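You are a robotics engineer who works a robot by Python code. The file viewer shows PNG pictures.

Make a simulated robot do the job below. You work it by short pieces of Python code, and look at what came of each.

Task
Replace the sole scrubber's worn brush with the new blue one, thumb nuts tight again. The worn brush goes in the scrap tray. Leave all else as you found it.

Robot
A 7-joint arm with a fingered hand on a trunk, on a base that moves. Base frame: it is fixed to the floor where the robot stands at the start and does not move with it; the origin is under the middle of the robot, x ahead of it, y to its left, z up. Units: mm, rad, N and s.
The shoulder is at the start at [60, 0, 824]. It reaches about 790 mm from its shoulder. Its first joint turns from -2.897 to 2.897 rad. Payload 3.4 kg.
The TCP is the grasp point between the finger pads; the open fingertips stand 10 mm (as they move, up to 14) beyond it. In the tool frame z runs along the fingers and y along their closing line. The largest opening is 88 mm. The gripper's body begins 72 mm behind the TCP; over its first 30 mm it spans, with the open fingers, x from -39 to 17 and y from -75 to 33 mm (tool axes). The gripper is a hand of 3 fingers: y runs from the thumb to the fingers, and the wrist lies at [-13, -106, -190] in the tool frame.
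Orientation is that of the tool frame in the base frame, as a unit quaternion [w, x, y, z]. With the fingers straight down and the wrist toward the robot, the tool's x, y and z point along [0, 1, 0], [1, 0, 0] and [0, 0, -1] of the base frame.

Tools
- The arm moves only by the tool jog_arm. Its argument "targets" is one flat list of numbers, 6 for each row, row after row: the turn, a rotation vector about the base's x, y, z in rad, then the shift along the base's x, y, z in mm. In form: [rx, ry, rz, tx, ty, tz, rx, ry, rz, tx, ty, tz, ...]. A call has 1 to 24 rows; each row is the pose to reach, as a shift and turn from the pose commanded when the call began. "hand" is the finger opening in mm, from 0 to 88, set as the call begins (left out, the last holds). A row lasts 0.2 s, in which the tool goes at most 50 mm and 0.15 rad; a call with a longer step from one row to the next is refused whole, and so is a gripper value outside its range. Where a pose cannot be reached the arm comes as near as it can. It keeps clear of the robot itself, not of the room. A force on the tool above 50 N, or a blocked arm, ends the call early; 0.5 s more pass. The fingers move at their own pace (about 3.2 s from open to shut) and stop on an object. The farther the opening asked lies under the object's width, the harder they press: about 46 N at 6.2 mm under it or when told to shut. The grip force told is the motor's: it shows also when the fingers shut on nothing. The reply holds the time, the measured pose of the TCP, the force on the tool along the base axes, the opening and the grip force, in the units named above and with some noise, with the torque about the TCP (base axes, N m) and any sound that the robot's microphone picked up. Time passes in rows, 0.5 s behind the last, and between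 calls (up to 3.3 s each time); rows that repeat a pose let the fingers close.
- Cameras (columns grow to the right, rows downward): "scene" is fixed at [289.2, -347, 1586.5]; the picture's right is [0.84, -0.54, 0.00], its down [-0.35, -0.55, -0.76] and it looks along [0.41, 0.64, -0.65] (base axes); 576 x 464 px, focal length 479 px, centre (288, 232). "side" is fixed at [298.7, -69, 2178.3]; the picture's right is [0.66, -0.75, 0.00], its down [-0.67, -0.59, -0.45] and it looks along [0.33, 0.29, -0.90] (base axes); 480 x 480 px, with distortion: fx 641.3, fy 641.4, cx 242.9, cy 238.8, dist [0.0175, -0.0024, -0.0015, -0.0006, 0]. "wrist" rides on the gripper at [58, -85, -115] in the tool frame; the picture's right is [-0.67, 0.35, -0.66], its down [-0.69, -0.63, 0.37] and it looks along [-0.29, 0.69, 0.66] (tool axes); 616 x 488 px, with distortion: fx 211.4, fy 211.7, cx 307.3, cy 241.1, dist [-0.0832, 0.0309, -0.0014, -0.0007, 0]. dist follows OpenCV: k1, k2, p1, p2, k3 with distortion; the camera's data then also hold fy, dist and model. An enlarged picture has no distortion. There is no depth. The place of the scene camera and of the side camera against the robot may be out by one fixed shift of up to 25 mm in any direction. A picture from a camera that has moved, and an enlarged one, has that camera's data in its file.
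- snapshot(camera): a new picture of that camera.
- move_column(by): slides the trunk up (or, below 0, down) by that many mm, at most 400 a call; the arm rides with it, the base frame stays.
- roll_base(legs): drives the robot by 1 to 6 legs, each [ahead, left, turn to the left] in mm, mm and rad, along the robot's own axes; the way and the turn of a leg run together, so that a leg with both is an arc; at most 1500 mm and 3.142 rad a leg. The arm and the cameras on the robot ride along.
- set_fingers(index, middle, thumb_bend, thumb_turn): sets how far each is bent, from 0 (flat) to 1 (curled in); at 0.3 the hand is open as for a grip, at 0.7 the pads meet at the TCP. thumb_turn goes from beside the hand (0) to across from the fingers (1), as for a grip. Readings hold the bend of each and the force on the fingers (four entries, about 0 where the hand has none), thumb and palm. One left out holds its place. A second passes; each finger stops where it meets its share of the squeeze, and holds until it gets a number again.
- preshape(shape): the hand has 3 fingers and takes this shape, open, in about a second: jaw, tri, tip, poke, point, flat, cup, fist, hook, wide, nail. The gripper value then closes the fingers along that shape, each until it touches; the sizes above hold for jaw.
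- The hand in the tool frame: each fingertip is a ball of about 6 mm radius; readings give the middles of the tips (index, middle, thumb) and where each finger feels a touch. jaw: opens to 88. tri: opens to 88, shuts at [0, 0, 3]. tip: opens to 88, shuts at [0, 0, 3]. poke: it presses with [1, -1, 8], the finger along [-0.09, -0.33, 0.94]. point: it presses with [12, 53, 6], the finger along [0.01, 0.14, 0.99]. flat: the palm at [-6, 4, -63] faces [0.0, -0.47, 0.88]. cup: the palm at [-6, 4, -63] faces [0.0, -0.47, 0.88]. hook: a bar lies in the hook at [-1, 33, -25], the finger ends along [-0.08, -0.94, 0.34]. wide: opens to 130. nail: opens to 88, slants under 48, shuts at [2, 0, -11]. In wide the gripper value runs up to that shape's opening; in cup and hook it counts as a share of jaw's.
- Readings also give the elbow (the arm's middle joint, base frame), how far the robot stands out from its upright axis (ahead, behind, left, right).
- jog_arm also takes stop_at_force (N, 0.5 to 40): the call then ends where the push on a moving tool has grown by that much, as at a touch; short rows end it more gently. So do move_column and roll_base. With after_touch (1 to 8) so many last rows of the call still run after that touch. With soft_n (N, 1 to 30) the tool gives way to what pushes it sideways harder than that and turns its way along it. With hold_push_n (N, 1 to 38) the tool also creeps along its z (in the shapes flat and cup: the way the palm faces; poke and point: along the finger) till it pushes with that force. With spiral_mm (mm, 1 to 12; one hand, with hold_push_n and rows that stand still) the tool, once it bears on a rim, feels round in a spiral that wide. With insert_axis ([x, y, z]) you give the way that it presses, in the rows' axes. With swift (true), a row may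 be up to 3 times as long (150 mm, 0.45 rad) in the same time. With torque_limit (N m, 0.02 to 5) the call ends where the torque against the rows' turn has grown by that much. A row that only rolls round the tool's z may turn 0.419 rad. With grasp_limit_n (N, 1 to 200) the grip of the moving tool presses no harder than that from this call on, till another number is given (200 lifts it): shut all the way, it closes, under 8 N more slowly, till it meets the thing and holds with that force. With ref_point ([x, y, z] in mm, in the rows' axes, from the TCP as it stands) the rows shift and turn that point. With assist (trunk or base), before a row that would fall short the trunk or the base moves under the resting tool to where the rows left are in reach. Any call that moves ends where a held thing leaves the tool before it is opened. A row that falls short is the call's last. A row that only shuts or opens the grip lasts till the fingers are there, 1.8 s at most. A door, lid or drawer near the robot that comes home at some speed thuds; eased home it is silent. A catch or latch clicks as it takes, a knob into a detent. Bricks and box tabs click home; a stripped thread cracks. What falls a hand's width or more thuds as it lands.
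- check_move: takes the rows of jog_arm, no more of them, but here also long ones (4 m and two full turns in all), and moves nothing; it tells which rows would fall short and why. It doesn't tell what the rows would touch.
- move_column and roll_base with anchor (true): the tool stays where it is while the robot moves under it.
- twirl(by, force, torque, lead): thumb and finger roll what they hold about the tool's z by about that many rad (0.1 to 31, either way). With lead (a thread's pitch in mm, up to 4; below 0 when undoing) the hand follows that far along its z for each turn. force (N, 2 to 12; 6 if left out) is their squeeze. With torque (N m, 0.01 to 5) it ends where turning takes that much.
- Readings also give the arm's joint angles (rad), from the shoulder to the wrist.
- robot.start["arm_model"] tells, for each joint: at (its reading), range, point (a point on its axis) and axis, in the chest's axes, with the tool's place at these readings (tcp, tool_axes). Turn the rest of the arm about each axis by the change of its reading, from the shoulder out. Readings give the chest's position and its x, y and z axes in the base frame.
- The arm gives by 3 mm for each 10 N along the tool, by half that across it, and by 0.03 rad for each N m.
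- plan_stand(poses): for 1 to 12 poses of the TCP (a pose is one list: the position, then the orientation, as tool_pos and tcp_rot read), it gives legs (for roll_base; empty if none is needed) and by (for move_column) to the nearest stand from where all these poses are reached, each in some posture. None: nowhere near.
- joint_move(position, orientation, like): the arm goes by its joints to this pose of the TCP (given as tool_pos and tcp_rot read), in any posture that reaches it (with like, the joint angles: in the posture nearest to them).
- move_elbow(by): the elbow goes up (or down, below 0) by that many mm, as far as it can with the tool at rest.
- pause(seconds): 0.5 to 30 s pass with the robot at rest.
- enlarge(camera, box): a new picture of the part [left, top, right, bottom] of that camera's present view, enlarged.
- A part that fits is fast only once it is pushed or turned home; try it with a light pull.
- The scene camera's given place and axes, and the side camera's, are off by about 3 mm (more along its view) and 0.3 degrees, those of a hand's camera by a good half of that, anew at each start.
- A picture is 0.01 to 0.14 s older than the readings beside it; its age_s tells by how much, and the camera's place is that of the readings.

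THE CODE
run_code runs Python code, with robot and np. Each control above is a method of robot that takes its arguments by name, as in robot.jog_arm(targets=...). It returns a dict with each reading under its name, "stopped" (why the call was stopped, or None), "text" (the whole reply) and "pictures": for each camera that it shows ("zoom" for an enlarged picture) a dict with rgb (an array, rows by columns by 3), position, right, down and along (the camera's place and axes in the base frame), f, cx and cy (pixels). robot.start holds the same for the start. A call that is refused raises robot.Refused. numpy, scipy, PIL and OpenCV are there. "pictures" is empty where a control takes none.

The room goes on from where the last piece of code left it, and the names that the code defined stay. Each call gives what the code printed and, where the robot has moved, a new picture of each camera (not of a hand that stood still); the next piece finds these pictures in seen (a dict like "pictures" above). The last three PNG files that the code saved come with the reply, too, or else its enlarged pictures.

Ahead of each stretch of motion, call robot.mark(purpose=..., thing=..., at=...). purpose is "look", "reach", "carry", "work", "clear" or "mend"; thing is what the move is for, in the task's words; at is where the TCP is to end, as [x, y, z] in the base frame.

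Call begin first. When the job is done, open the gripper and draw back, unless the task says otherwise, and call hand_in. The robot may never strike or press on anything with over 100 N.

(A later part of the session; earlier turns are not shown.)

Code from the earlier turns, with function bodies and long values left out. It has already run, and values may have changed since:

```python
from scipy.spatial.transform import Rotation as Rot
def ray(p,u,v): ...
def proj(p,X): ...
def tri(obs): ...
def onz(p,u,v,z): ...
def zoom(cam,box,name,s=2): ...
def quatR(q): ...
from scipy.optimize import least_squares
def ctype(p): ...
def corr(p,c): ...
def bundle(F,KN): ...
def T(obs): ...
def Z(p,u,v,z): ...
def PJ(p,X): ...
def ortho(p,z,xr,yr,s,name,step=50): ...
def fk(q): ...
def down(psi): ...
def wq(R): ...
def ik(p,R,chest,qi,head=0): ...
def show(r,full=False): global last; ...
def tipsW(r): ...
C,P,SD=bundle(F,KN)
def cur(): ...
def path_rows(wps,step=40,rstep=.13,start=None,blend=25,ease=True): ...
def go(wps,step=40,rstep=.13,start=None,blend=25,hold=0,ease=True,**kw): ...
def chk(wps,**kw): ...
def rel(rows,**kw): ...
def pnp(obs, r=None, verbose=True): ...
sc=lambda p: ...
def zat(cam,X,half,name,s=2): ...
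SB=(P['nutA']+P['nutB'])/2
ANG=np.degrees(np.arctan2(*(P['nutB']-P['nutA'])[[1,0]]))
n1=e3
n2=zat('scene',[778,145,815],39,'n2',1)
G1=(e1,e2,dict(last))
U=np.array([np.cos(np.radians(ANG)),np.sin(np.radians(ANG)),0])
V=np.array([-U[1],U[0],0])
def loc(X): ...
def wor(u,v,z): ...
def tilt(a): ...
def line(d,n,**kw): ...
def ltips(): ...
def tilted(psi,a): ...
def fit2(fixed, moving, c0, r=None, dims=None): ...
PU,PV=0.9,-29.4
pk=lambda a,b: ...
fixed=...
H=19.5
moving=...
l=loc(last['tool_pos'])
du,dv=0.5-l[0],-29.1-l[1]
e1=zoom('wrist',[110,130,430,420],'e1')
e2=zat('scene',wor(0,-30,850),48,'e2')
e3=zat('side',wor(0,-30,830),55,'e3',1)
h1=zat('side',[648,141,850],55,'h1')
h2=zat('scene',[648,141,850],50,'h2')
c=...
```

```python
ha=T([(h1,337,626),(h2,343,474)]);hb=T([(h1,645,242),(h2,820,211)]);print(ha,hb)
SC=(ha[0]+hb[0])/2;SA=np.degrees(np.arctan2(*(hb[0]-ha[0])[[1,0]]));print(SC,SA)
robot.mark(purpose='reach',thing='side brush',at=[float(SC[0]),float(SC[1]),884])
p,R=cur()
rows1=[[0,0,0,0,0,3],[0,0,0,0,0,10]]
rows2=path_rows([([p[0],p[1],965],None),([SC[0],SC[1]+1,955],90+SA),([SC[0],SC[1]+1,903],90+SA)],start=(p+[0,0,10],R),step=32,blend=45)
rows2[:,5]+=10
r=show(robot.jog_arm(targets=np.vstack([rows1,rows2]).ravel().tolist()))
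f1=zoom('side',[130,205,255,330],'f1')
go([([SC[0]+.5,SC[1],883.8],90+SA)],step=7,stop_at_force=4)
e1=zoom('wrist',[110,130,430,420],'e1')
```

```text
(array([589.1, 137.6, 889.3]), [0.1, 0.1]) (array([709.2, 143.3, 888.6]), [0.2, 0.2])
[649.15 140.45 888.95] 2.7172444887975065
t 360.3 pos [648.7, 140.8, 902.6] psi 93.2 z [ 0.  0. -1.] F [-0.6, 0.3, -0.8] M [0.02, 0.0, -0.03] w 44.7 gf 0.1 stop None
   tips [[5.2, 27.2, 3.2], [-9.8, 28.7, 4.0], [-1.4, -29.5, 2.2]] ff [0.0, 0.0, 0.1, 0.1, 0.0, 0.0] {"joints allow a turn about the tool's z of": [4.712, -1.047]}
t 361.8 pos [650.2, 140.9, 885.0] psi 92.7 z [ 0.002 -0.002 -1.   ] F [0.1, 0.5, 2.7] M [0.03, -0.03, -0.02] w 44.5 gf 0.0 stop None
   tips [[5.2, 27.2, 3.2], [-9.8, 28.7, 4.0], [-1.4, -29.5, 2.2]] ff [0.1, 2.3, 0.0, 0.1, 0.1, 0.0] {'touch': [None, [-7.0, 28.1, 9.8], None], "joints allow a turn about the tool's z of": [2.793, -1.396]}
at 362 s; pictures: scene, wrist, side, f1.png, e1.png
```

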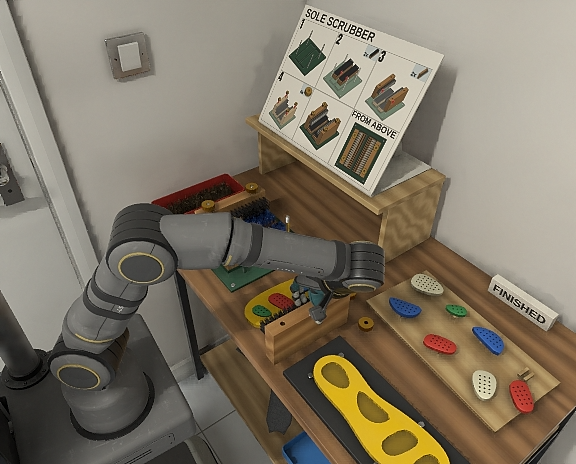

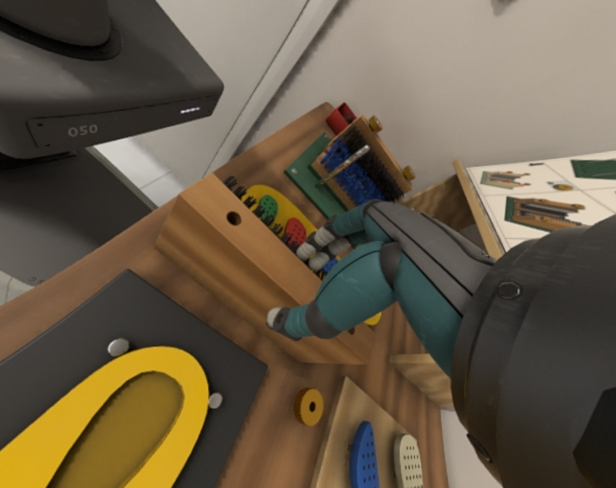

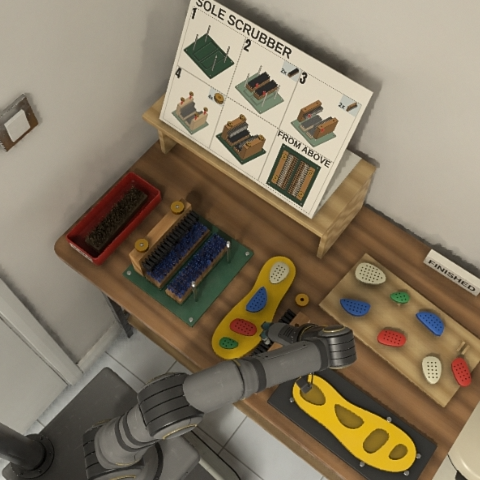

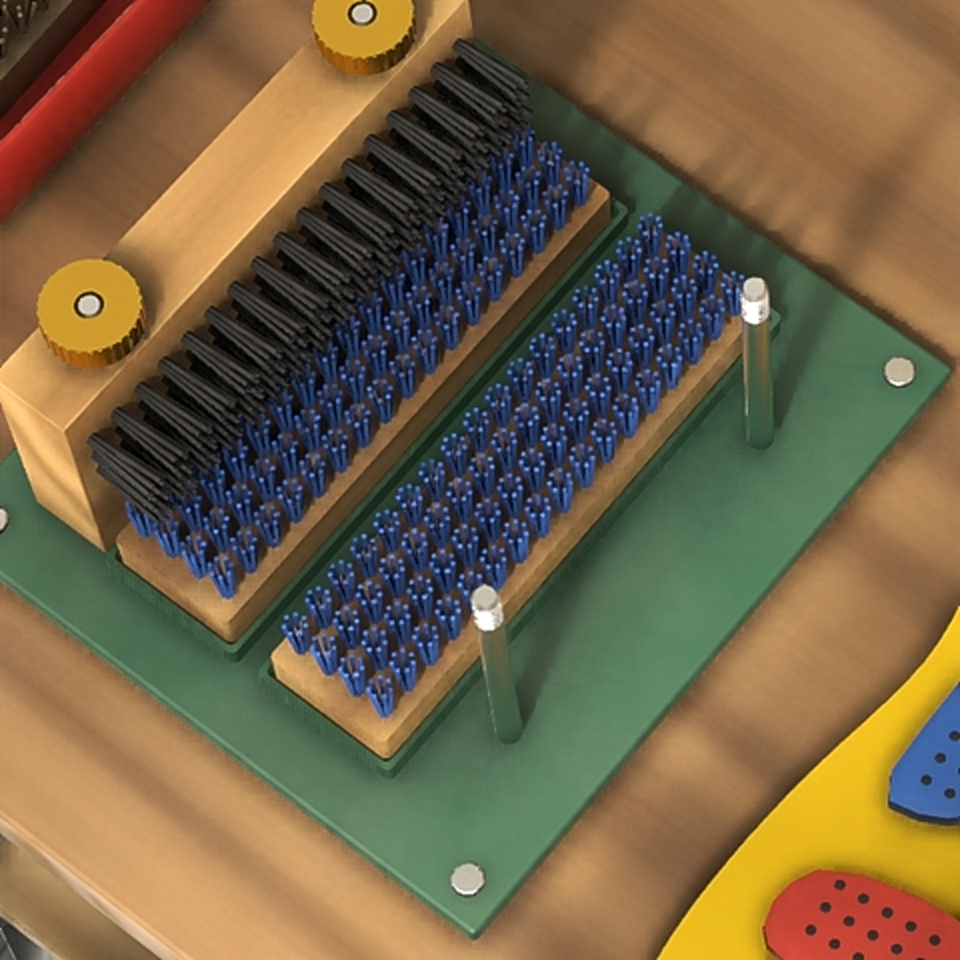

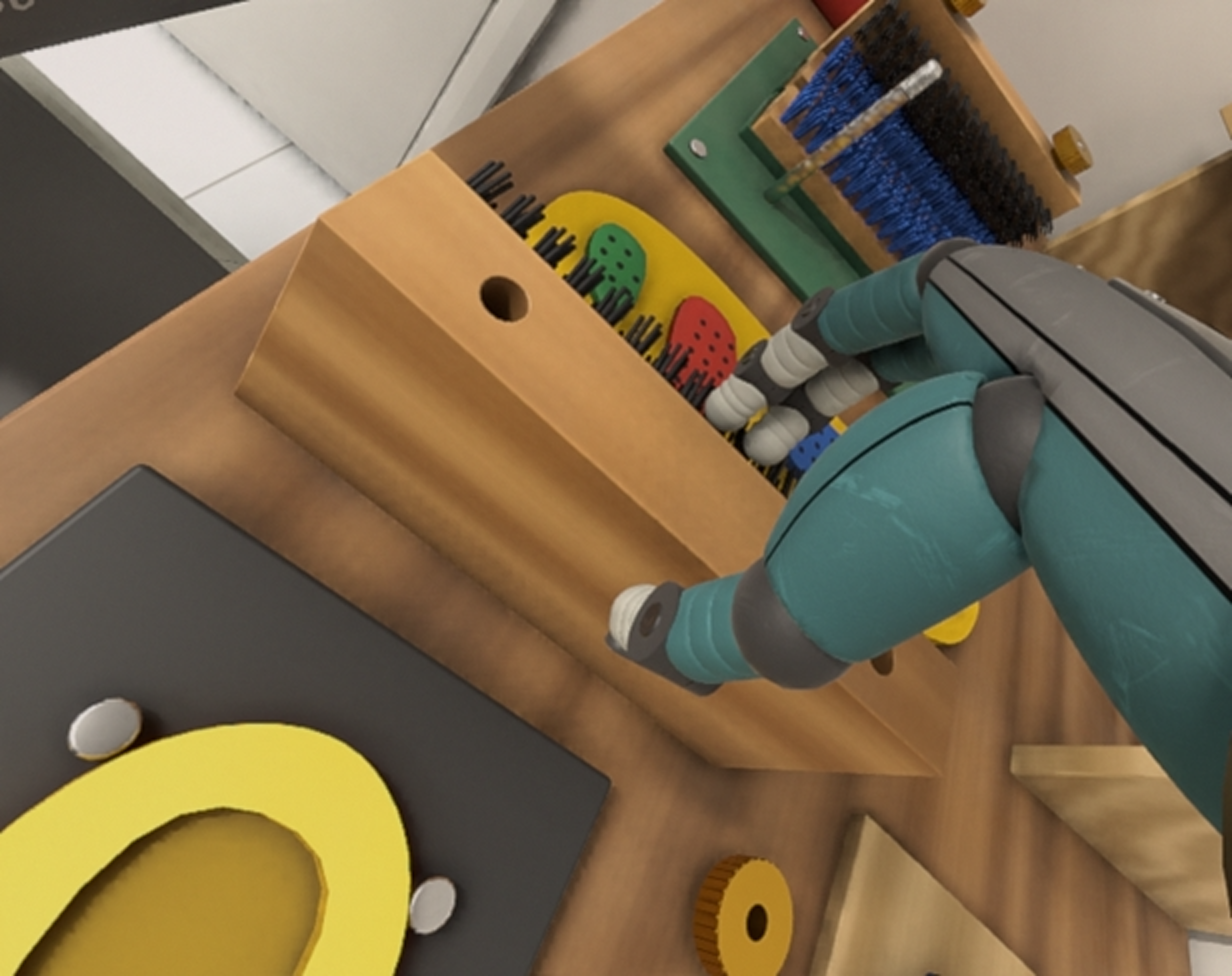

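```python
r=rel([[0,0,0.8]],hand=0,grasp_limit_n=20)
e0=zoom('wrist',[110,130,430,420],'e0',1)
assert 17<r['grip_width']<24 and r['gripper_force']>15
robot.mark(purpose='carry',thing='side brush',at=[float(SB[0]),float(SB[1]),892])
p,R=cur()
RS_=down(90+ANG)
wps=[([p[0],p[1],1020],None),([SB[0],SB[1],1025],RS_),([SB[0],SB[1],1006],RS_)]
r=go(wps,step=24,blend=60);ltips()
e1=zoom('wrist',[110,130,430,420],'e1')
e2=zat('scene',SB+[0,0,20],62,'e2')
e3=zat('side',SB+[0,0,30],55,'e3')
```

```text
t 363.6 pos [649.8, 141.3, 885.5] psi 92.7 z [ 0.    -0.002 -1.   ] F [-1.0, 1.6, -0.8] M [0.01, 0.02, 0.02] w 21.7 gf 20.0 stop None
   tips [[5.0, 16.5, 3.5], [-9.3, 18.3, 2.3], [0.5, -19.9, 2.3]] ff [12.0, 6.1, 0.0, 0.1, 17.4, 0.0] {'touch': [[4.9, 13.5, 2.8], [-8.3, 13.0, 3.0], [0.6, -14.8, 1.6]], "joints allow a turn about the tool's z of": [2.793, -1.396]}
t 367.4 pos [692.0, 368.5, 1005.5] psi 93.7 z [-0.002 -0.002 -1.   ] F [-1.9, 0.0, -3.4] M [0.01, -0.02, -0.03] w 20.8 gf 20.0 stop None
   tips [[5.0, 16.5, 3.5], [-8.2, 15.6, 3.0], [0.5, -19.9, 2.3]] ff [11.9, 5.8, 0.0, 0.1, 17.8, 0.0] {'touch': [[5.1, 13.0, 3.6], [-9.0, 12.7, 3.5], [0.2, -15.2, 1.8]], "joints allow a turn about the tool's z of": [3.142, -0.524]}
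tcp [   2.3  -72.9 1005.5] tips [array([  -2.7,  -56.4, 1002. ]), array([  10.5,  -57.3, 1002.5]), array([   1.7,  -92.8, 1003.2])]
at 367 s; pictures: scene, wrist, side, e1.png, e2.png, e3.png
```

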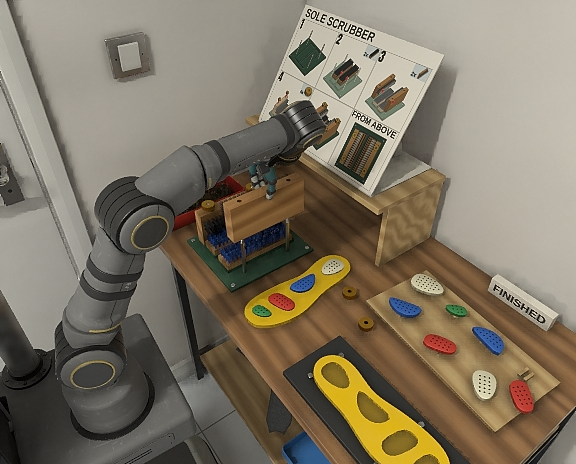

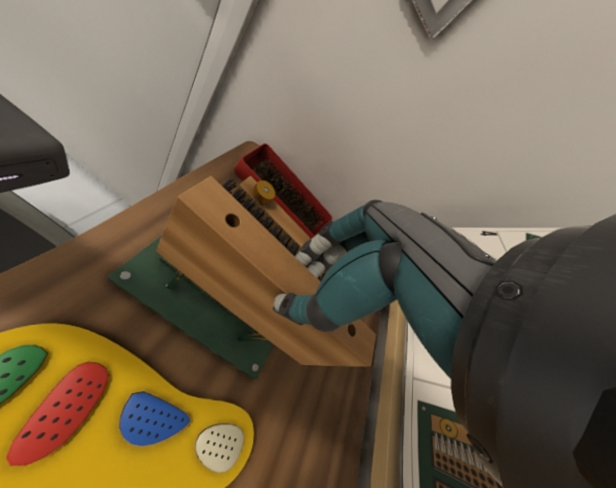

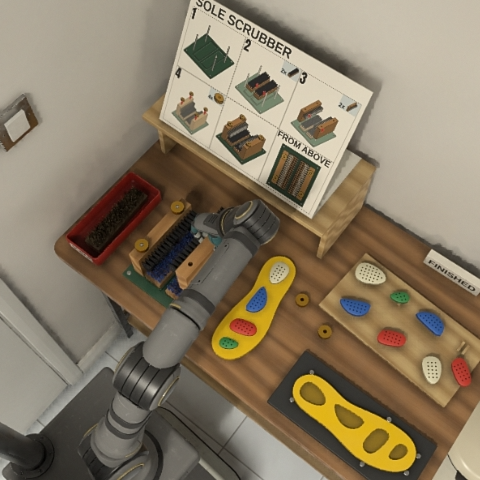

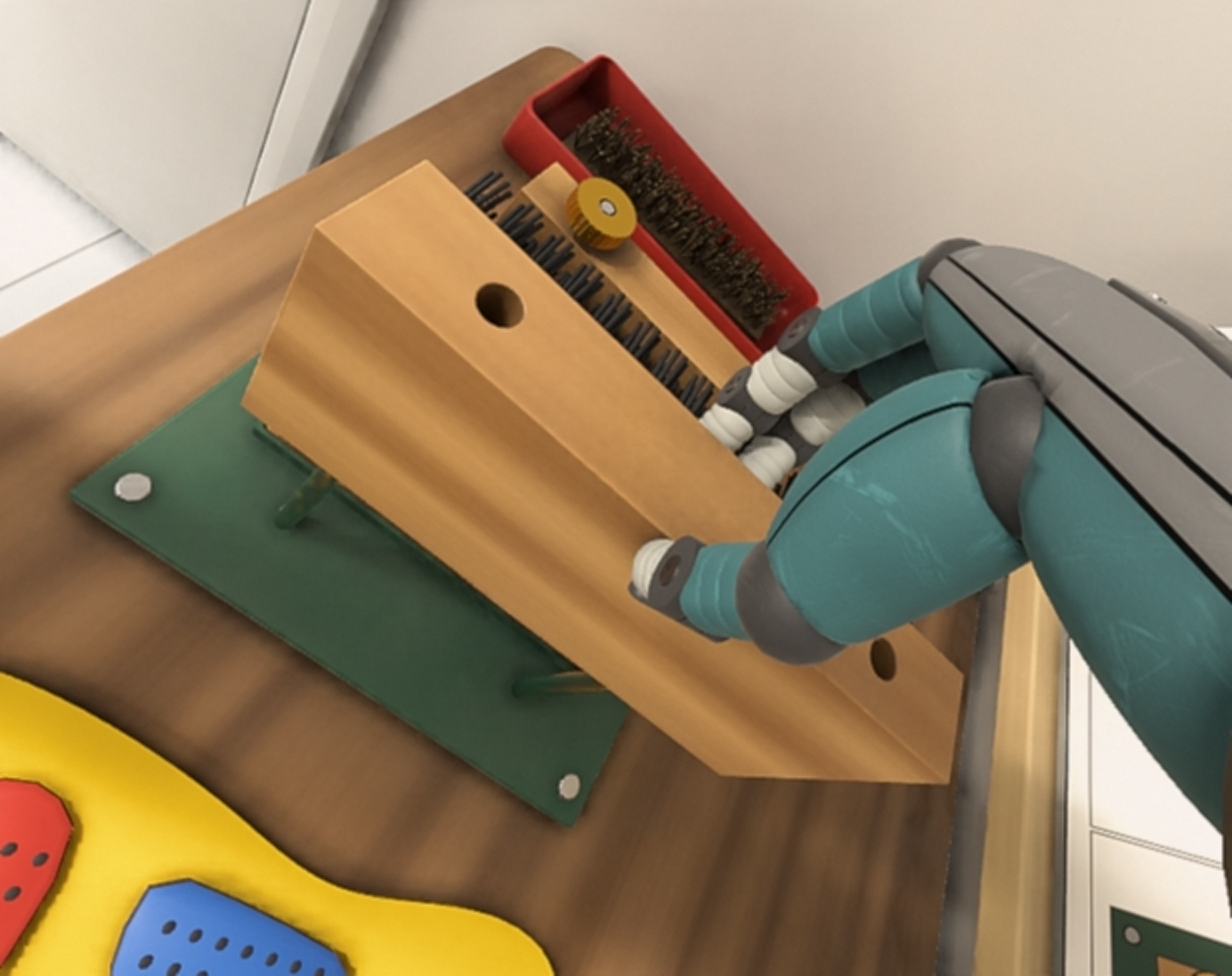

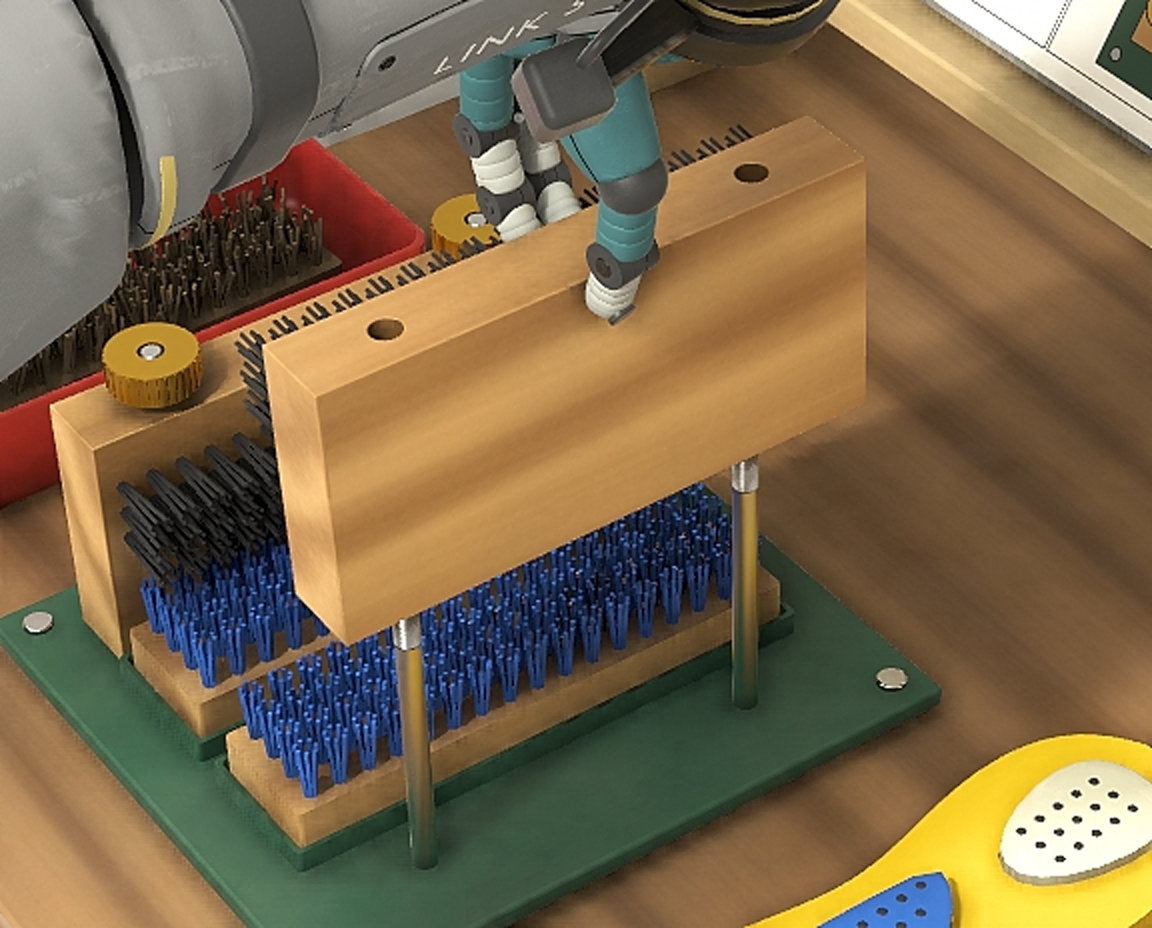

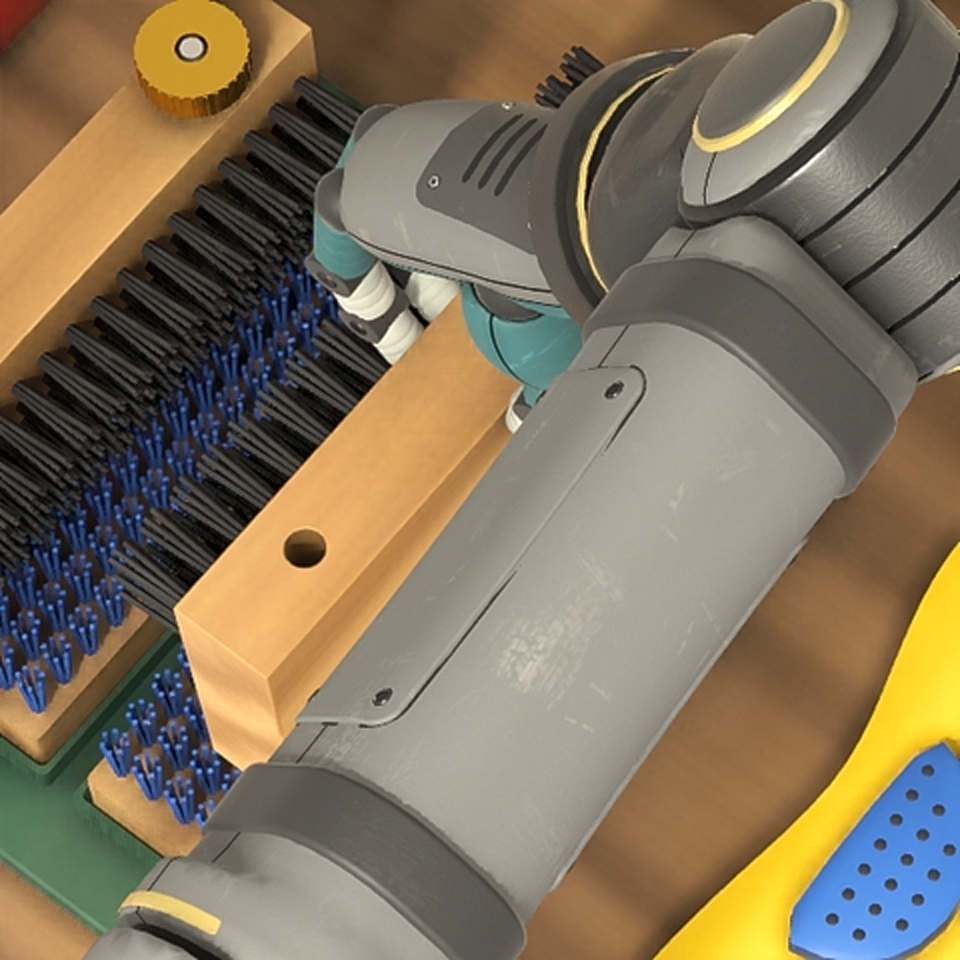

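```python
hw,HH=13.6,87.2
Lp={'tno':[-90,-hw,HH],'tni':[-90,hw,HH],'tfo':[90,-hw,HH],'tfi':[90,hw,HH],'bno':[-90,-hw,0],'bni':[-90,hw,0],'bfo':[90,-hw,0],'hA':[-60,0,HH],'hB':[60,0,HH]}
def mv(p,**k): return [(p,*uv,Lp[n]) for n,uv in k.items()]
g1,g2,gr=G1
print('reference')
xr=fit2([(g1,133,492,P['scr_no']),(g1,567,791,P['scr_fo']),(g1,607,214,P['nutC']),(g2,149,350,P['nutC']),(g2,37,621,P['scr_nl']),(g2,892,678,P['scr_fo'])],
 mv(g1,tno=(324,219),tni=(434,153),tfo=(943,780),tfi=(957,673),bno=(231,397),bfo=(712,768),hA=(509,304),hB=(881,658))+
 mv(g2,tno=(313,379),tni=(258,329),tfo=(858,159),tfi=(799,114),bno=(334,635),bni=(282,584),bfo=(852,394),hA=(381,315),hB=(744,169)),SB,r=gr)
print('now')
xn=fit2([(e1,133,487,P['scr_no']),(e1,569,786,P['scr_fo']),(e1,608,207,P['nutC']),(e2,149,350,P['nutC']),(e2,37,621,P['scr_nl']),(e2,892,678,P['scr_fo']),(e3,191,47,P['nutD'])],
 mv(e1,tno=(315,226),tni=(426,159),tfo=(949,785),tfi=(963,676),bno=(241,403),bfo=(722,775),hA=(499,305),hB=(883,659))+
 mv(e2,tno=(317,396),tni=(264,345),tfo=(864,160),tfi=(807,116),bno=(346,645),bni=(296,594),bfo=(865,398),hA=(385,328),hB=(751,173))+
 mv(e3,tno=(269,674),tni=(174,607),bni=(215,750),hA=(305,548)),SB)
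```

```text
reference
hand dx [-0.64  1.48  1.34] dr [ 0.002 -0.005  0.004]
offset uvz [-0.5  -0.2  10.89] rot deg [-0.18  0.49  0.13]
res [ 0.1  0.  -0.4  0.1 -0.   0.   0.2 -0.2  0.2  0.  -0.5 -0.3 -0.2  0.2
 -0.3  0.1  0.1 -0.4 -0.1  0.3  0.1 -0.5  0.7 -0.1  0.1  0.2  0.1 -0.
 -0.5  0.2 -0.1  0.3  0.1 -1.2  0.3 -0.3  0.  -0.1  0.3 -0.2 -0.3  2.2
  0.2  0.   0.1 -0.3]
now
hand dx [0.48 2.59 0.66] dr [-0.001 -0.003 -0.   ]
offset uvz [ 3.38 -0.91  7.97] rot deg [-0.11 -1.35 -0.67]
res [ 0.2 -0.3  0.   0.4 -0.1 -0.1  0.2 -0.   0.2  0.2 -0.5 -0.1  0.1  0.1
 -0.  -0.2 -0.2  0.2 -0.  -0.5  0.1  0.2 -0.3  0.  -0.  -0.2  0.4  0.3
  0.   0.1 -0.5  0.  -0.3  0.2  0.4 -0.6  0.2 -0.2  0.  -0.1  0.1 -0.3
 -0.1  0.9  0.3  0.3 -0.  -0.  -0.6  0.6  0.3  0.2 -0.1 -0.4  0.3 -0.5]
at 367 s; pictures: none, as the robot has not moved
```

```python
p,R=cur()
bc=SB+xn[6]*U+xn[7]*V+[0,0,xn[8]]
rv=np.radians(1.45)*V+np.radians(.72)*np.array([0,0,1.])
d=-3.3*U+.8*V+[0,0,-4.5]
r=rel([list(rv*k)+list(d*k) for k in (.35,.7,1)],ref_point=(bc-p).tolist());ltips()
e1=zoom('wrist',[110,130,430,420],'e1')
e2=zat('scene',SB+[0,0,20],62,'e2')
e3=zat('side',SB+[0,0,30],55,'e3')
```

```text
t 368.5 pos [690.6, 367.4, 1000.1] psi 94.2 z [-0.028  0.001 -1.   ] F [0.3, 0.4, -3.6] M [0.02, -0.01, -0.01] w 20.8 gf 20.7 stop None
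   tips [[5.0, 16.5, 3.5], [-8.2, 15.6, 3.0], [0.5, -19.9, 2.3]] ff [11.9, 5.9, 0.1, 0.0, 18.0, 0.0] {'touch': [[5.3, 12.2, 3.3], [-8.8, 13.1, 2.7], [0.0, -15.1, 2.0]], "joints allow a turn about the tool's z of": [3.142, -0.524]}
tcp [   0.8  -73.9 1000.1] tips [array([ -4.4, -57.4, 996.8]), array([  8.8, -58.2, 996.9]), array([  0.4, -93.8, 997.8])]
at 369 s; pictures: scene, wrist, side, e1.png, e2.png, e3.png
```

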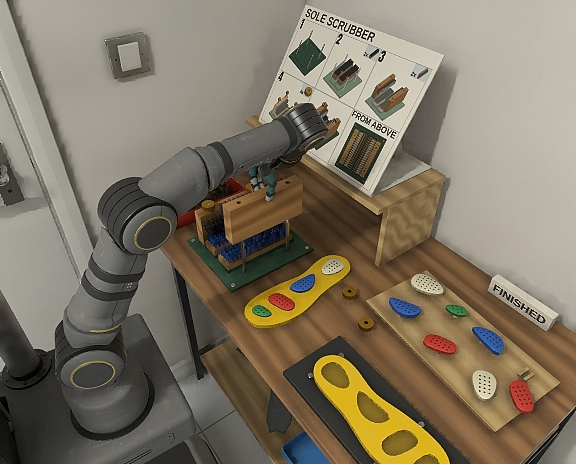

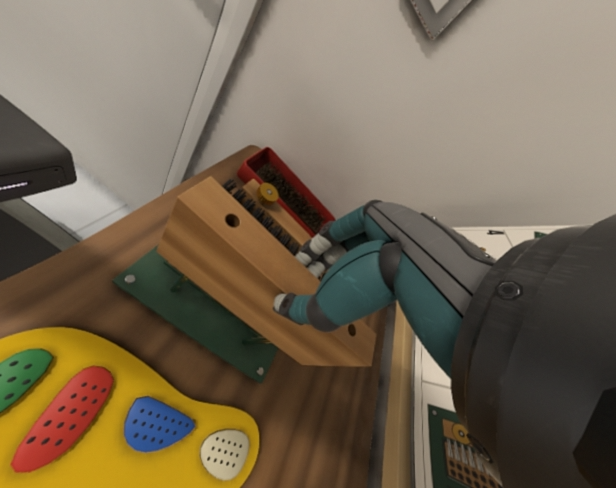

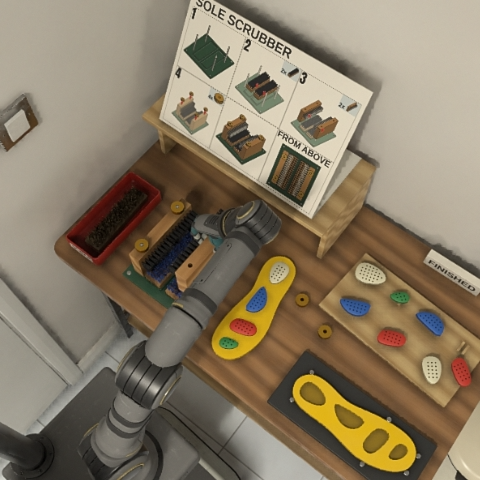

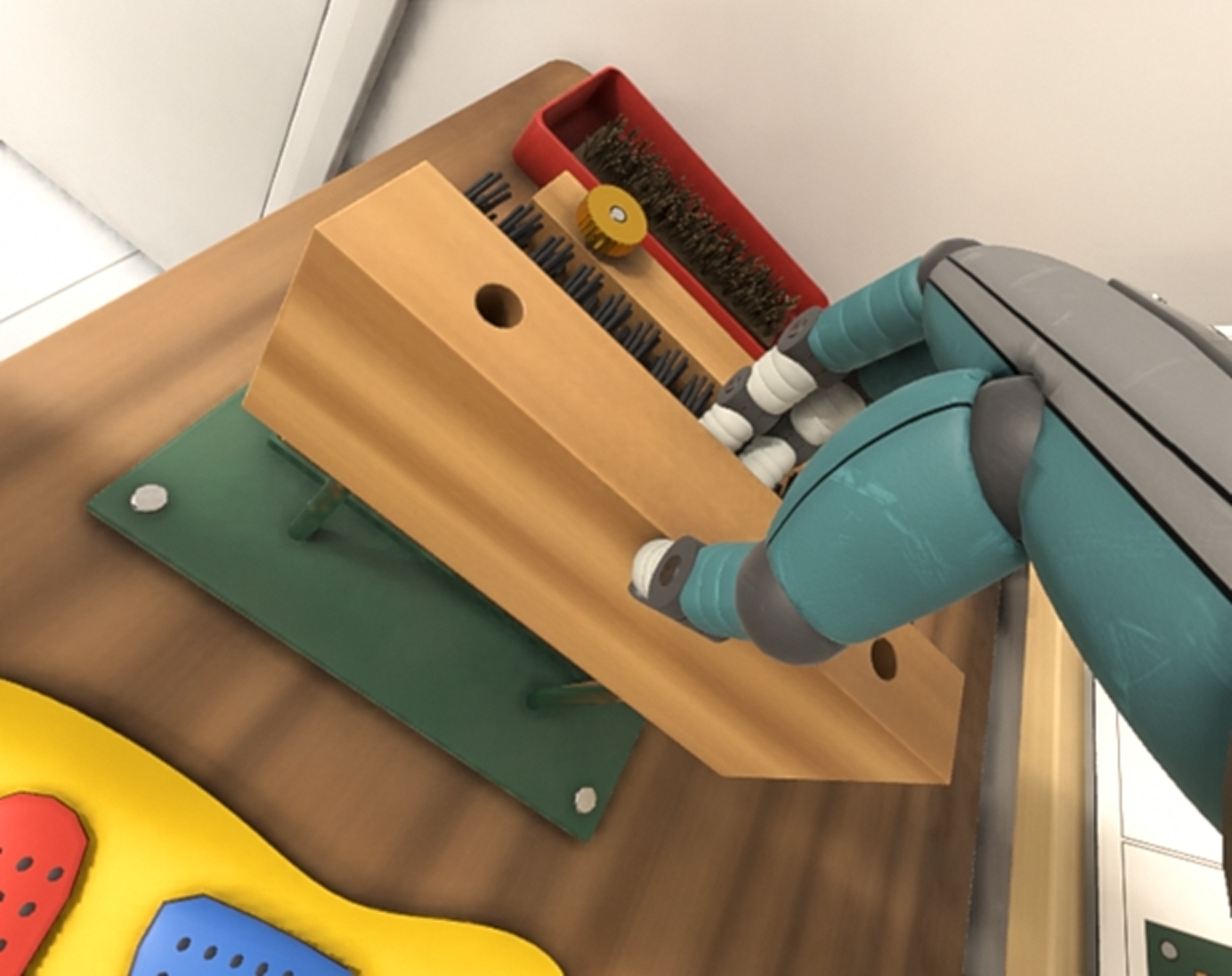

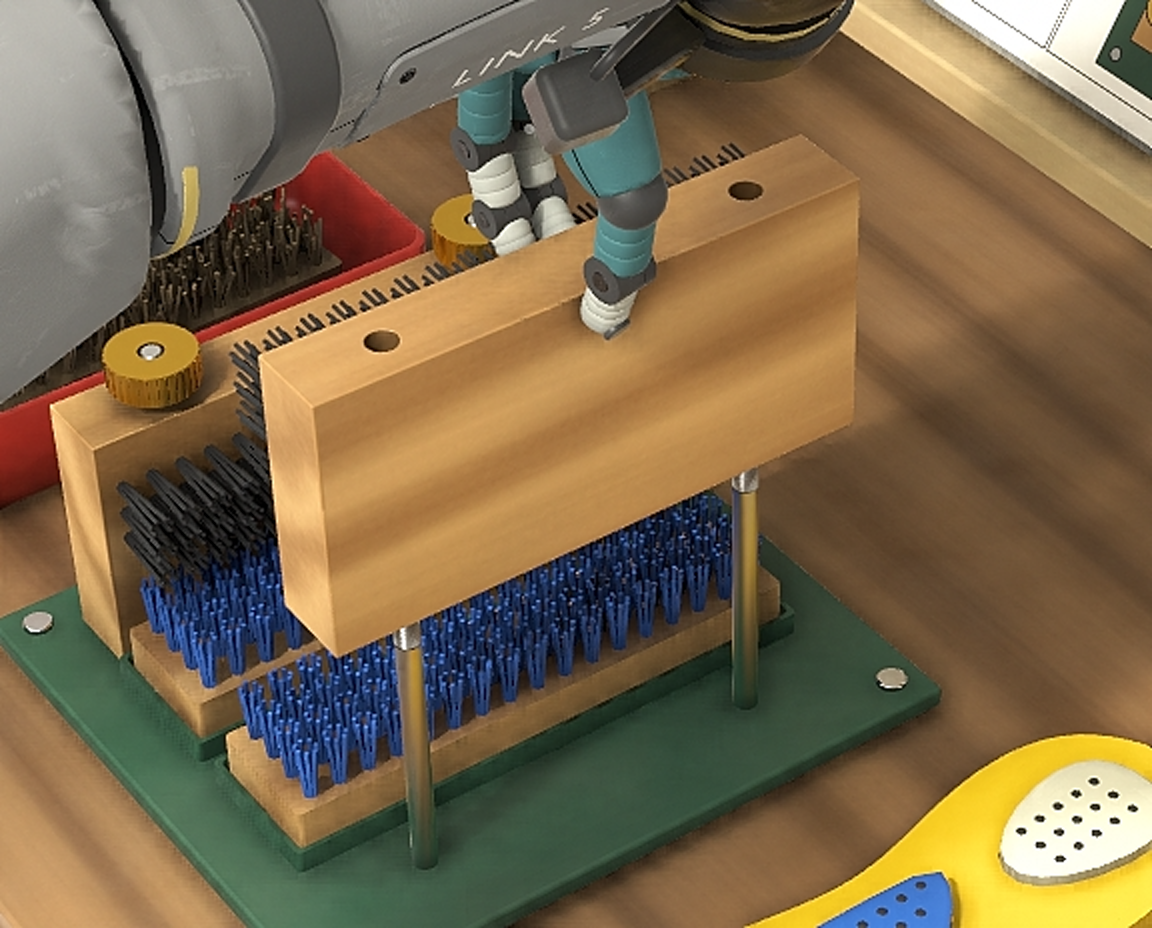

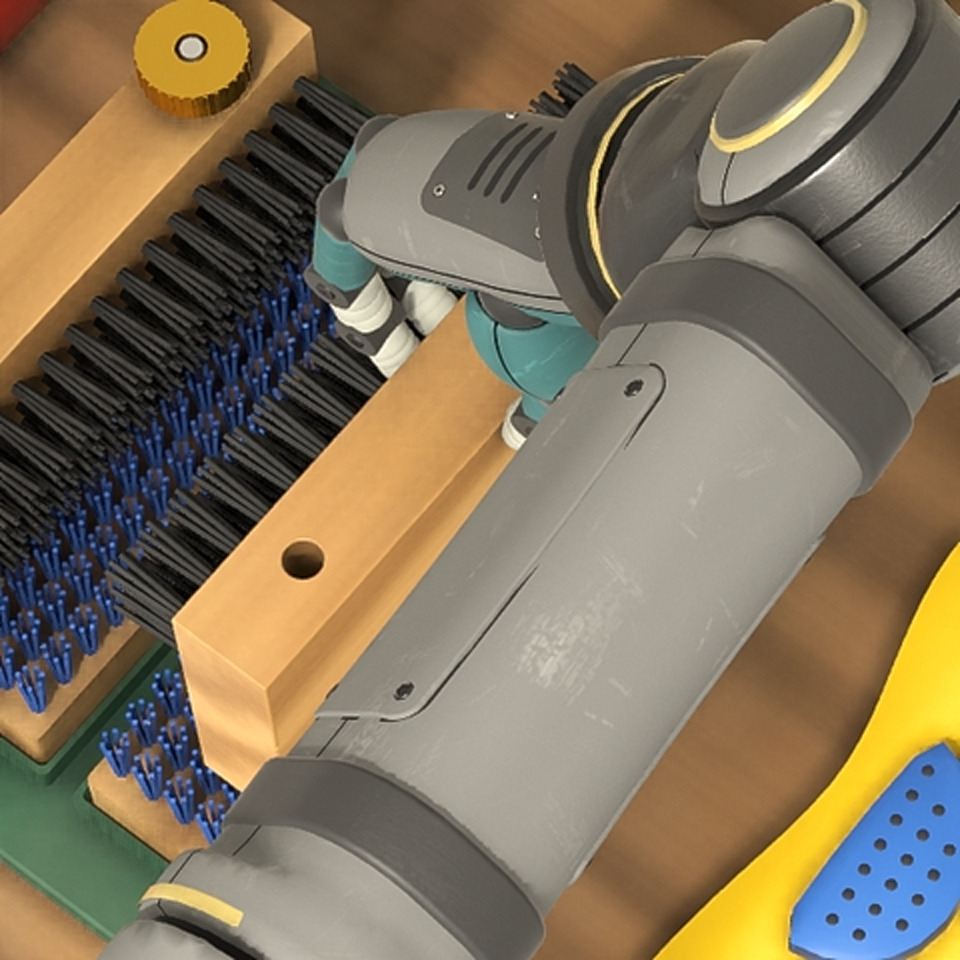

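```python
xn=fit2([(e1,149,498,P['scr_no']),(e1,585,800,P['scr_fo']),(e1,618,214,P['nutC']),(e2,149,350,P['nutC']),(e2,37,621,P['scr_nl']),(e2,892,678,P['scr_fo']),(e3,191,47,P['nutD'])],
 mv(e1,tno=(315,226),tni=(426,159),tfo=(949,785),tfi=(963,676),bno=(241,403),bfo=(722,775),hA=(499,305),hB=(883,659))+
 mv(e2,tno=(314,406),tni=(260,355),tfo=(859,179),tfi=(802,135),bno=(335,658),bni=(285,605),bfo=(853,422),hA=(382,340),hB=(746,190))+
 mv(e3,tno=(266,687),tni=(172,619),bni=(204,762),hA=(303,559)),SB)
```

```text
hand dx [-1.13  1.64  1.54] dr [ 0.002 -0.003  0.003]
offset uvz [-0.36 -0.4   3.67] rot deg [ 0.34  0.02 -0.31]
res [ 0.  -0.1  0.1  0.1  0.  -0.1  0.3  0.   0.3  0.2 -0.5 -0.1 -0.1  0.
 -0.  -0.3 -0.2  0.2 -0.1 -0.5  0.1  0.3 -0.2 -0.  -0.  -0.   0.3  0.2
 -0.   0.1 -0.5  0.2 -0.2  0.2  0.2 -0.1  0.1  0.1  0.1 -0.5  0.1 -0.3
 -0.1 -0.3  0.2  0.2  0.   0.4 -0.3  0.   0.2 -0.   0.1  0.3  0.2 -0.3]
at 369 s; pictures: none, as the robot has not moved
```

```python
c=.2*U+.3*V
zs=[2,4,6,9]+list(np.linspace(14,110,20))
r=rel([[0,0,np.radians(.25)]+list(c+[0,0,-z]) for z in zs],stop_at_force=8);ltips()
e1=zoom('wrist',[110,130,430,420],'e1')
e2=zat('scene',SB-[0,0,25],48,'e2')
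```

```text
t 373.7 pos [690.7, 368.0, 893.6] psi 94.6 z [-0.024  0.003 -1.   ] F [0.5, 1.1, 1.8] M [0.0, -0.04, 0.01] w 20.1 gf 19.9 stop None
   tips [[4.2, 16.2, 4.0], [-9.9, 16.2, 3.7], [0.5, -19.9, 2.3]] ff [12.0, 7.0, 0.0, 0.0, 18.7, 0.0] {'touch': [[3.8, 12.9, 2.4], [-9.3, 13.4, 4.4], [0.3, -14.7, 2.6]], "joints allow a turn about the tool's z of": [1.222, -1.047]}
tcp [  0.9 -73.3 893.6] tips [array([ -3.5, -57.2, 889.8]), array([ 10.6, -57. , 889.7]), array([  0.6, -93.2, 891.2])]
at 374 s; pictures: scene, wrist, side, e1.png, e2.png
```

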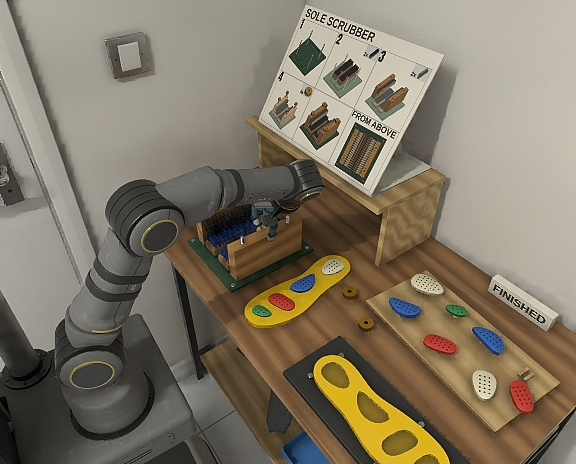

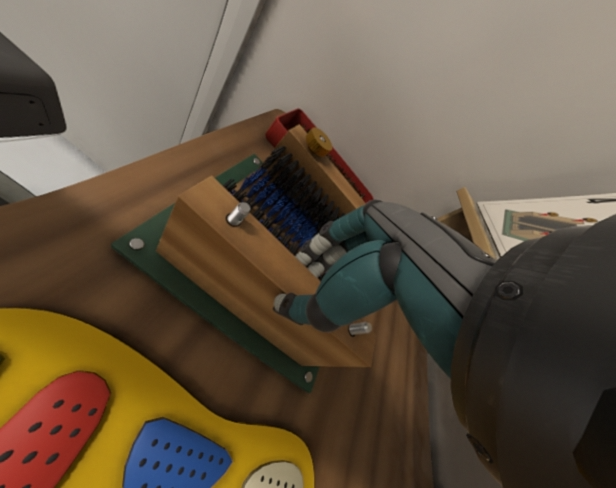

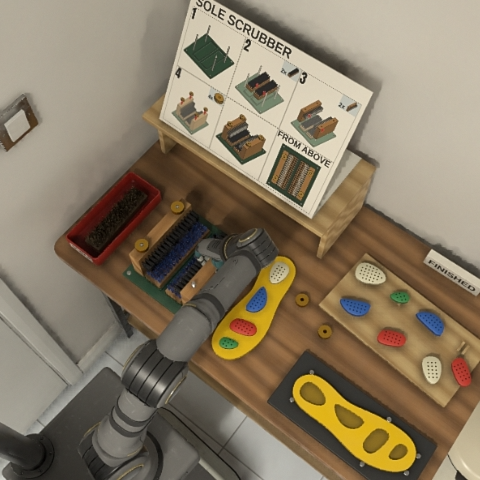

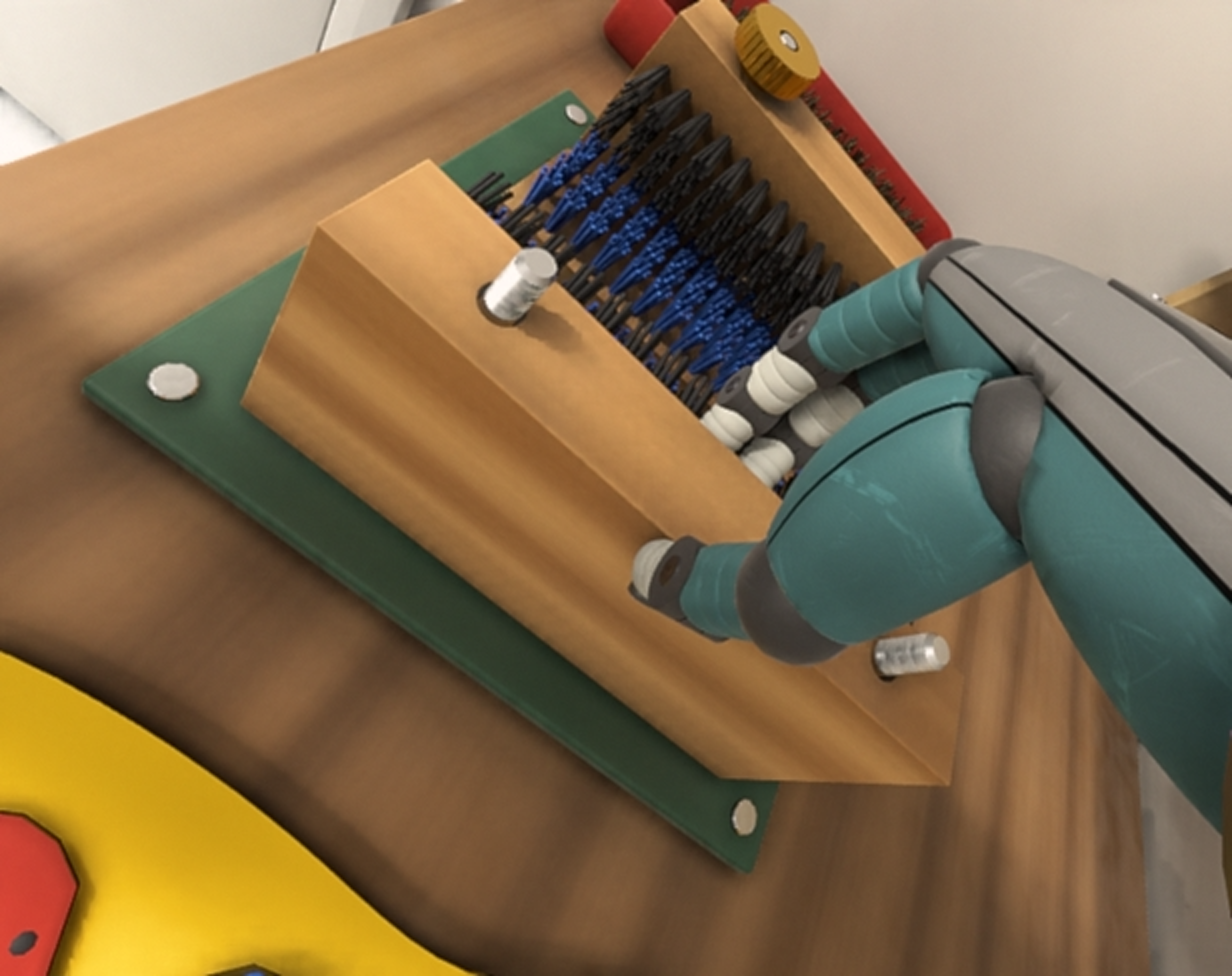

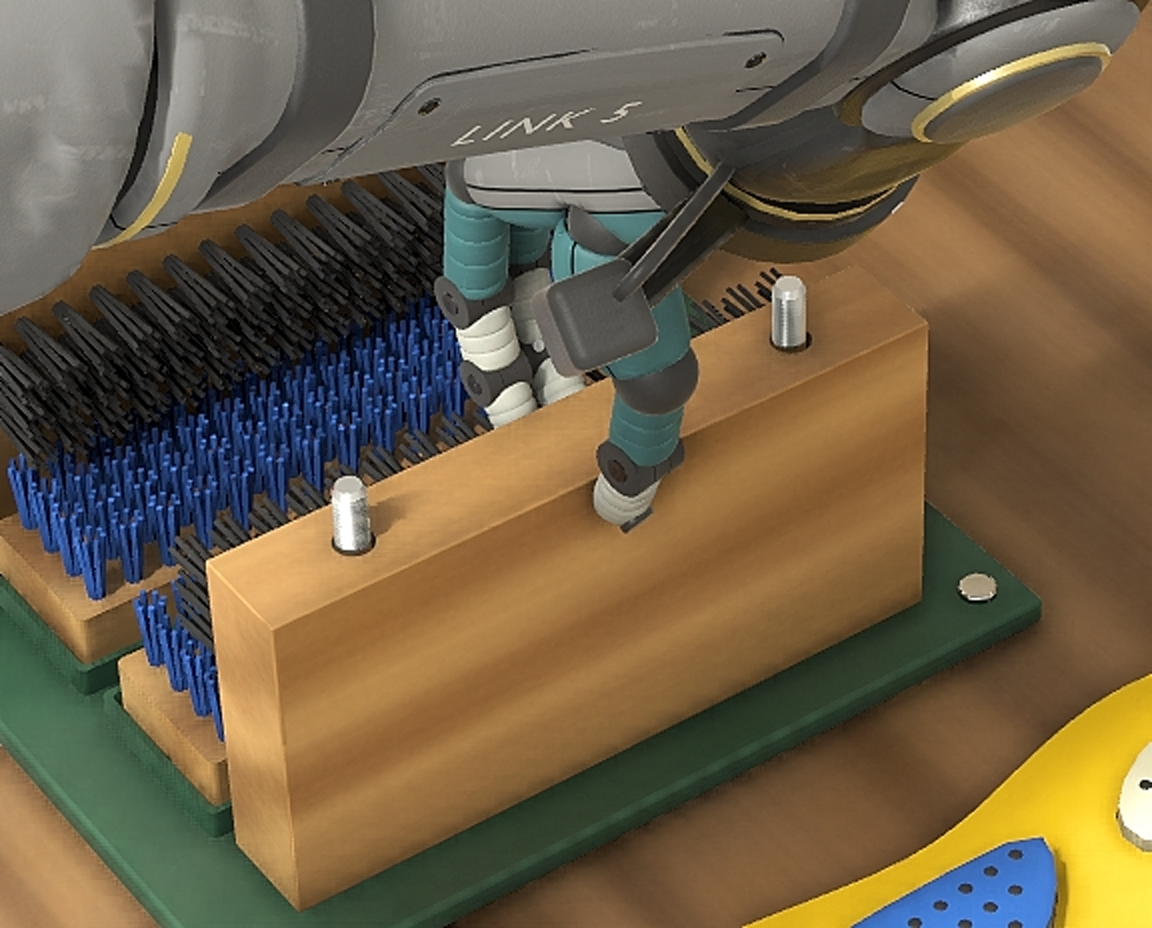

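```python
NA_=T([(n1,175,155),(n2,240,148)]);NB_=T([(n1,311.5,346.5),(n2,338.5,334.5)]);print(NA_,NB_)
NA_=NA_[0];NB_=NB_[0]
robot.mark(purpose='clear',thing='side brush',at=[690.7,368,950])
rel([[0,0,.5]],hand=42)
robot.mark(purpose='reach',thing='near thumb nut',at=[float(NA_[0]),float(NA_[1]),814])
p,R=cur()
go([([p[0],p[1],965],90),([NA_[0],NA_[1],915],28),([NA_[0],NA_[1],862],25)],step=32,blend=45)
show(robot.preshape(shape='tip'))
go([([NA_[0],NA_[1],836],25)],step=5.5,hand=44)
e1=zoom('wrist',[220,210,360,330],'e1')
print(PJ(e1,NA_))
e2=zat('scene',NA_,39,'e2',1)
```

```text
(array([787.2, 184. , 817.5]), [0.0, 0.0]) (array([762.3,  99.1, 817.1]), [0.1, 0.1])
t 376.4 pos [688.5, 369.6, 892.8] psi 94.7 z [-0.028  0.005 -1.   ] F [-0.1, 0.6, 2.1] M [0.06, -0.01, 0.03] w 43.6 gf 0.0 stop None
   tips [[5.1, 27.3, 2.8], [-8.9, 29.9, 2.6], [0.4, -28.5, 2.3]] ff [0.1, 2.3, 0.0, 0.0, 0.0, 0.0] {'touch': [None, [-11.4, 28.7, 10.2], None], "joints allow a turn about the tool's z of": [1.222, -1.047]}
t 379.6 pos [789.4, 181.9, 860.7] psi 25.3 z [-0.006 -0.001 -1.   ] F [-0.2, -0.4, 0.9] M [0.01, 0.0, -0.01] w 42.2 gf 0.0 stop None
   tips [[5.4, 27.1, 2.9], [-9.0, 27.5, 2.2], [0.4, -28.5, 2.3]] ff [0.1, 0.0, 0.1, 0.1, 0.1, 0.0] {"joints allow a turn about the tool's z of": [2.618, -1.222]}
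t 380.6 pos [789.4, 182.0, 860.8] psi 25.3 z [-0.006 -0.001 -1.   ] F [0.1, 0.2, -0.6] M [0.01, -0.01, 0.03] w 79.3 gf 0.0 stop None
   tips [[-0.4, 45.3, 2.8], [-7.3, -3.0, -34.8], [0.1, -48.4, 2.5]] ff [0.1, 0.0, 0.1, 0.0, 0.0, 0.0] {}
t 382.6 pos [784.6, 184.6, 835.9] psi 24.7 z [ 0.001 -0.006 -1.   ] F [0.2, 0.4, -0.2] M [0.0, 0.0, 0.01] w 43.5 gf 0.0 stop None
   tips [[-0.1, 27.9, 3.1], [-6.4, -3.6, -39.2], [0.0, -29.1, 2.2]] ff [0.0, 0.0, 0.0, 0.1, 0.0, 0.0] {"joints allow a turn about the tool's z of": [2.618, -1.396]}
[571.307 590.986]
at 383 s; pictures: scene, wrist, side, e1.png, e2.png
```

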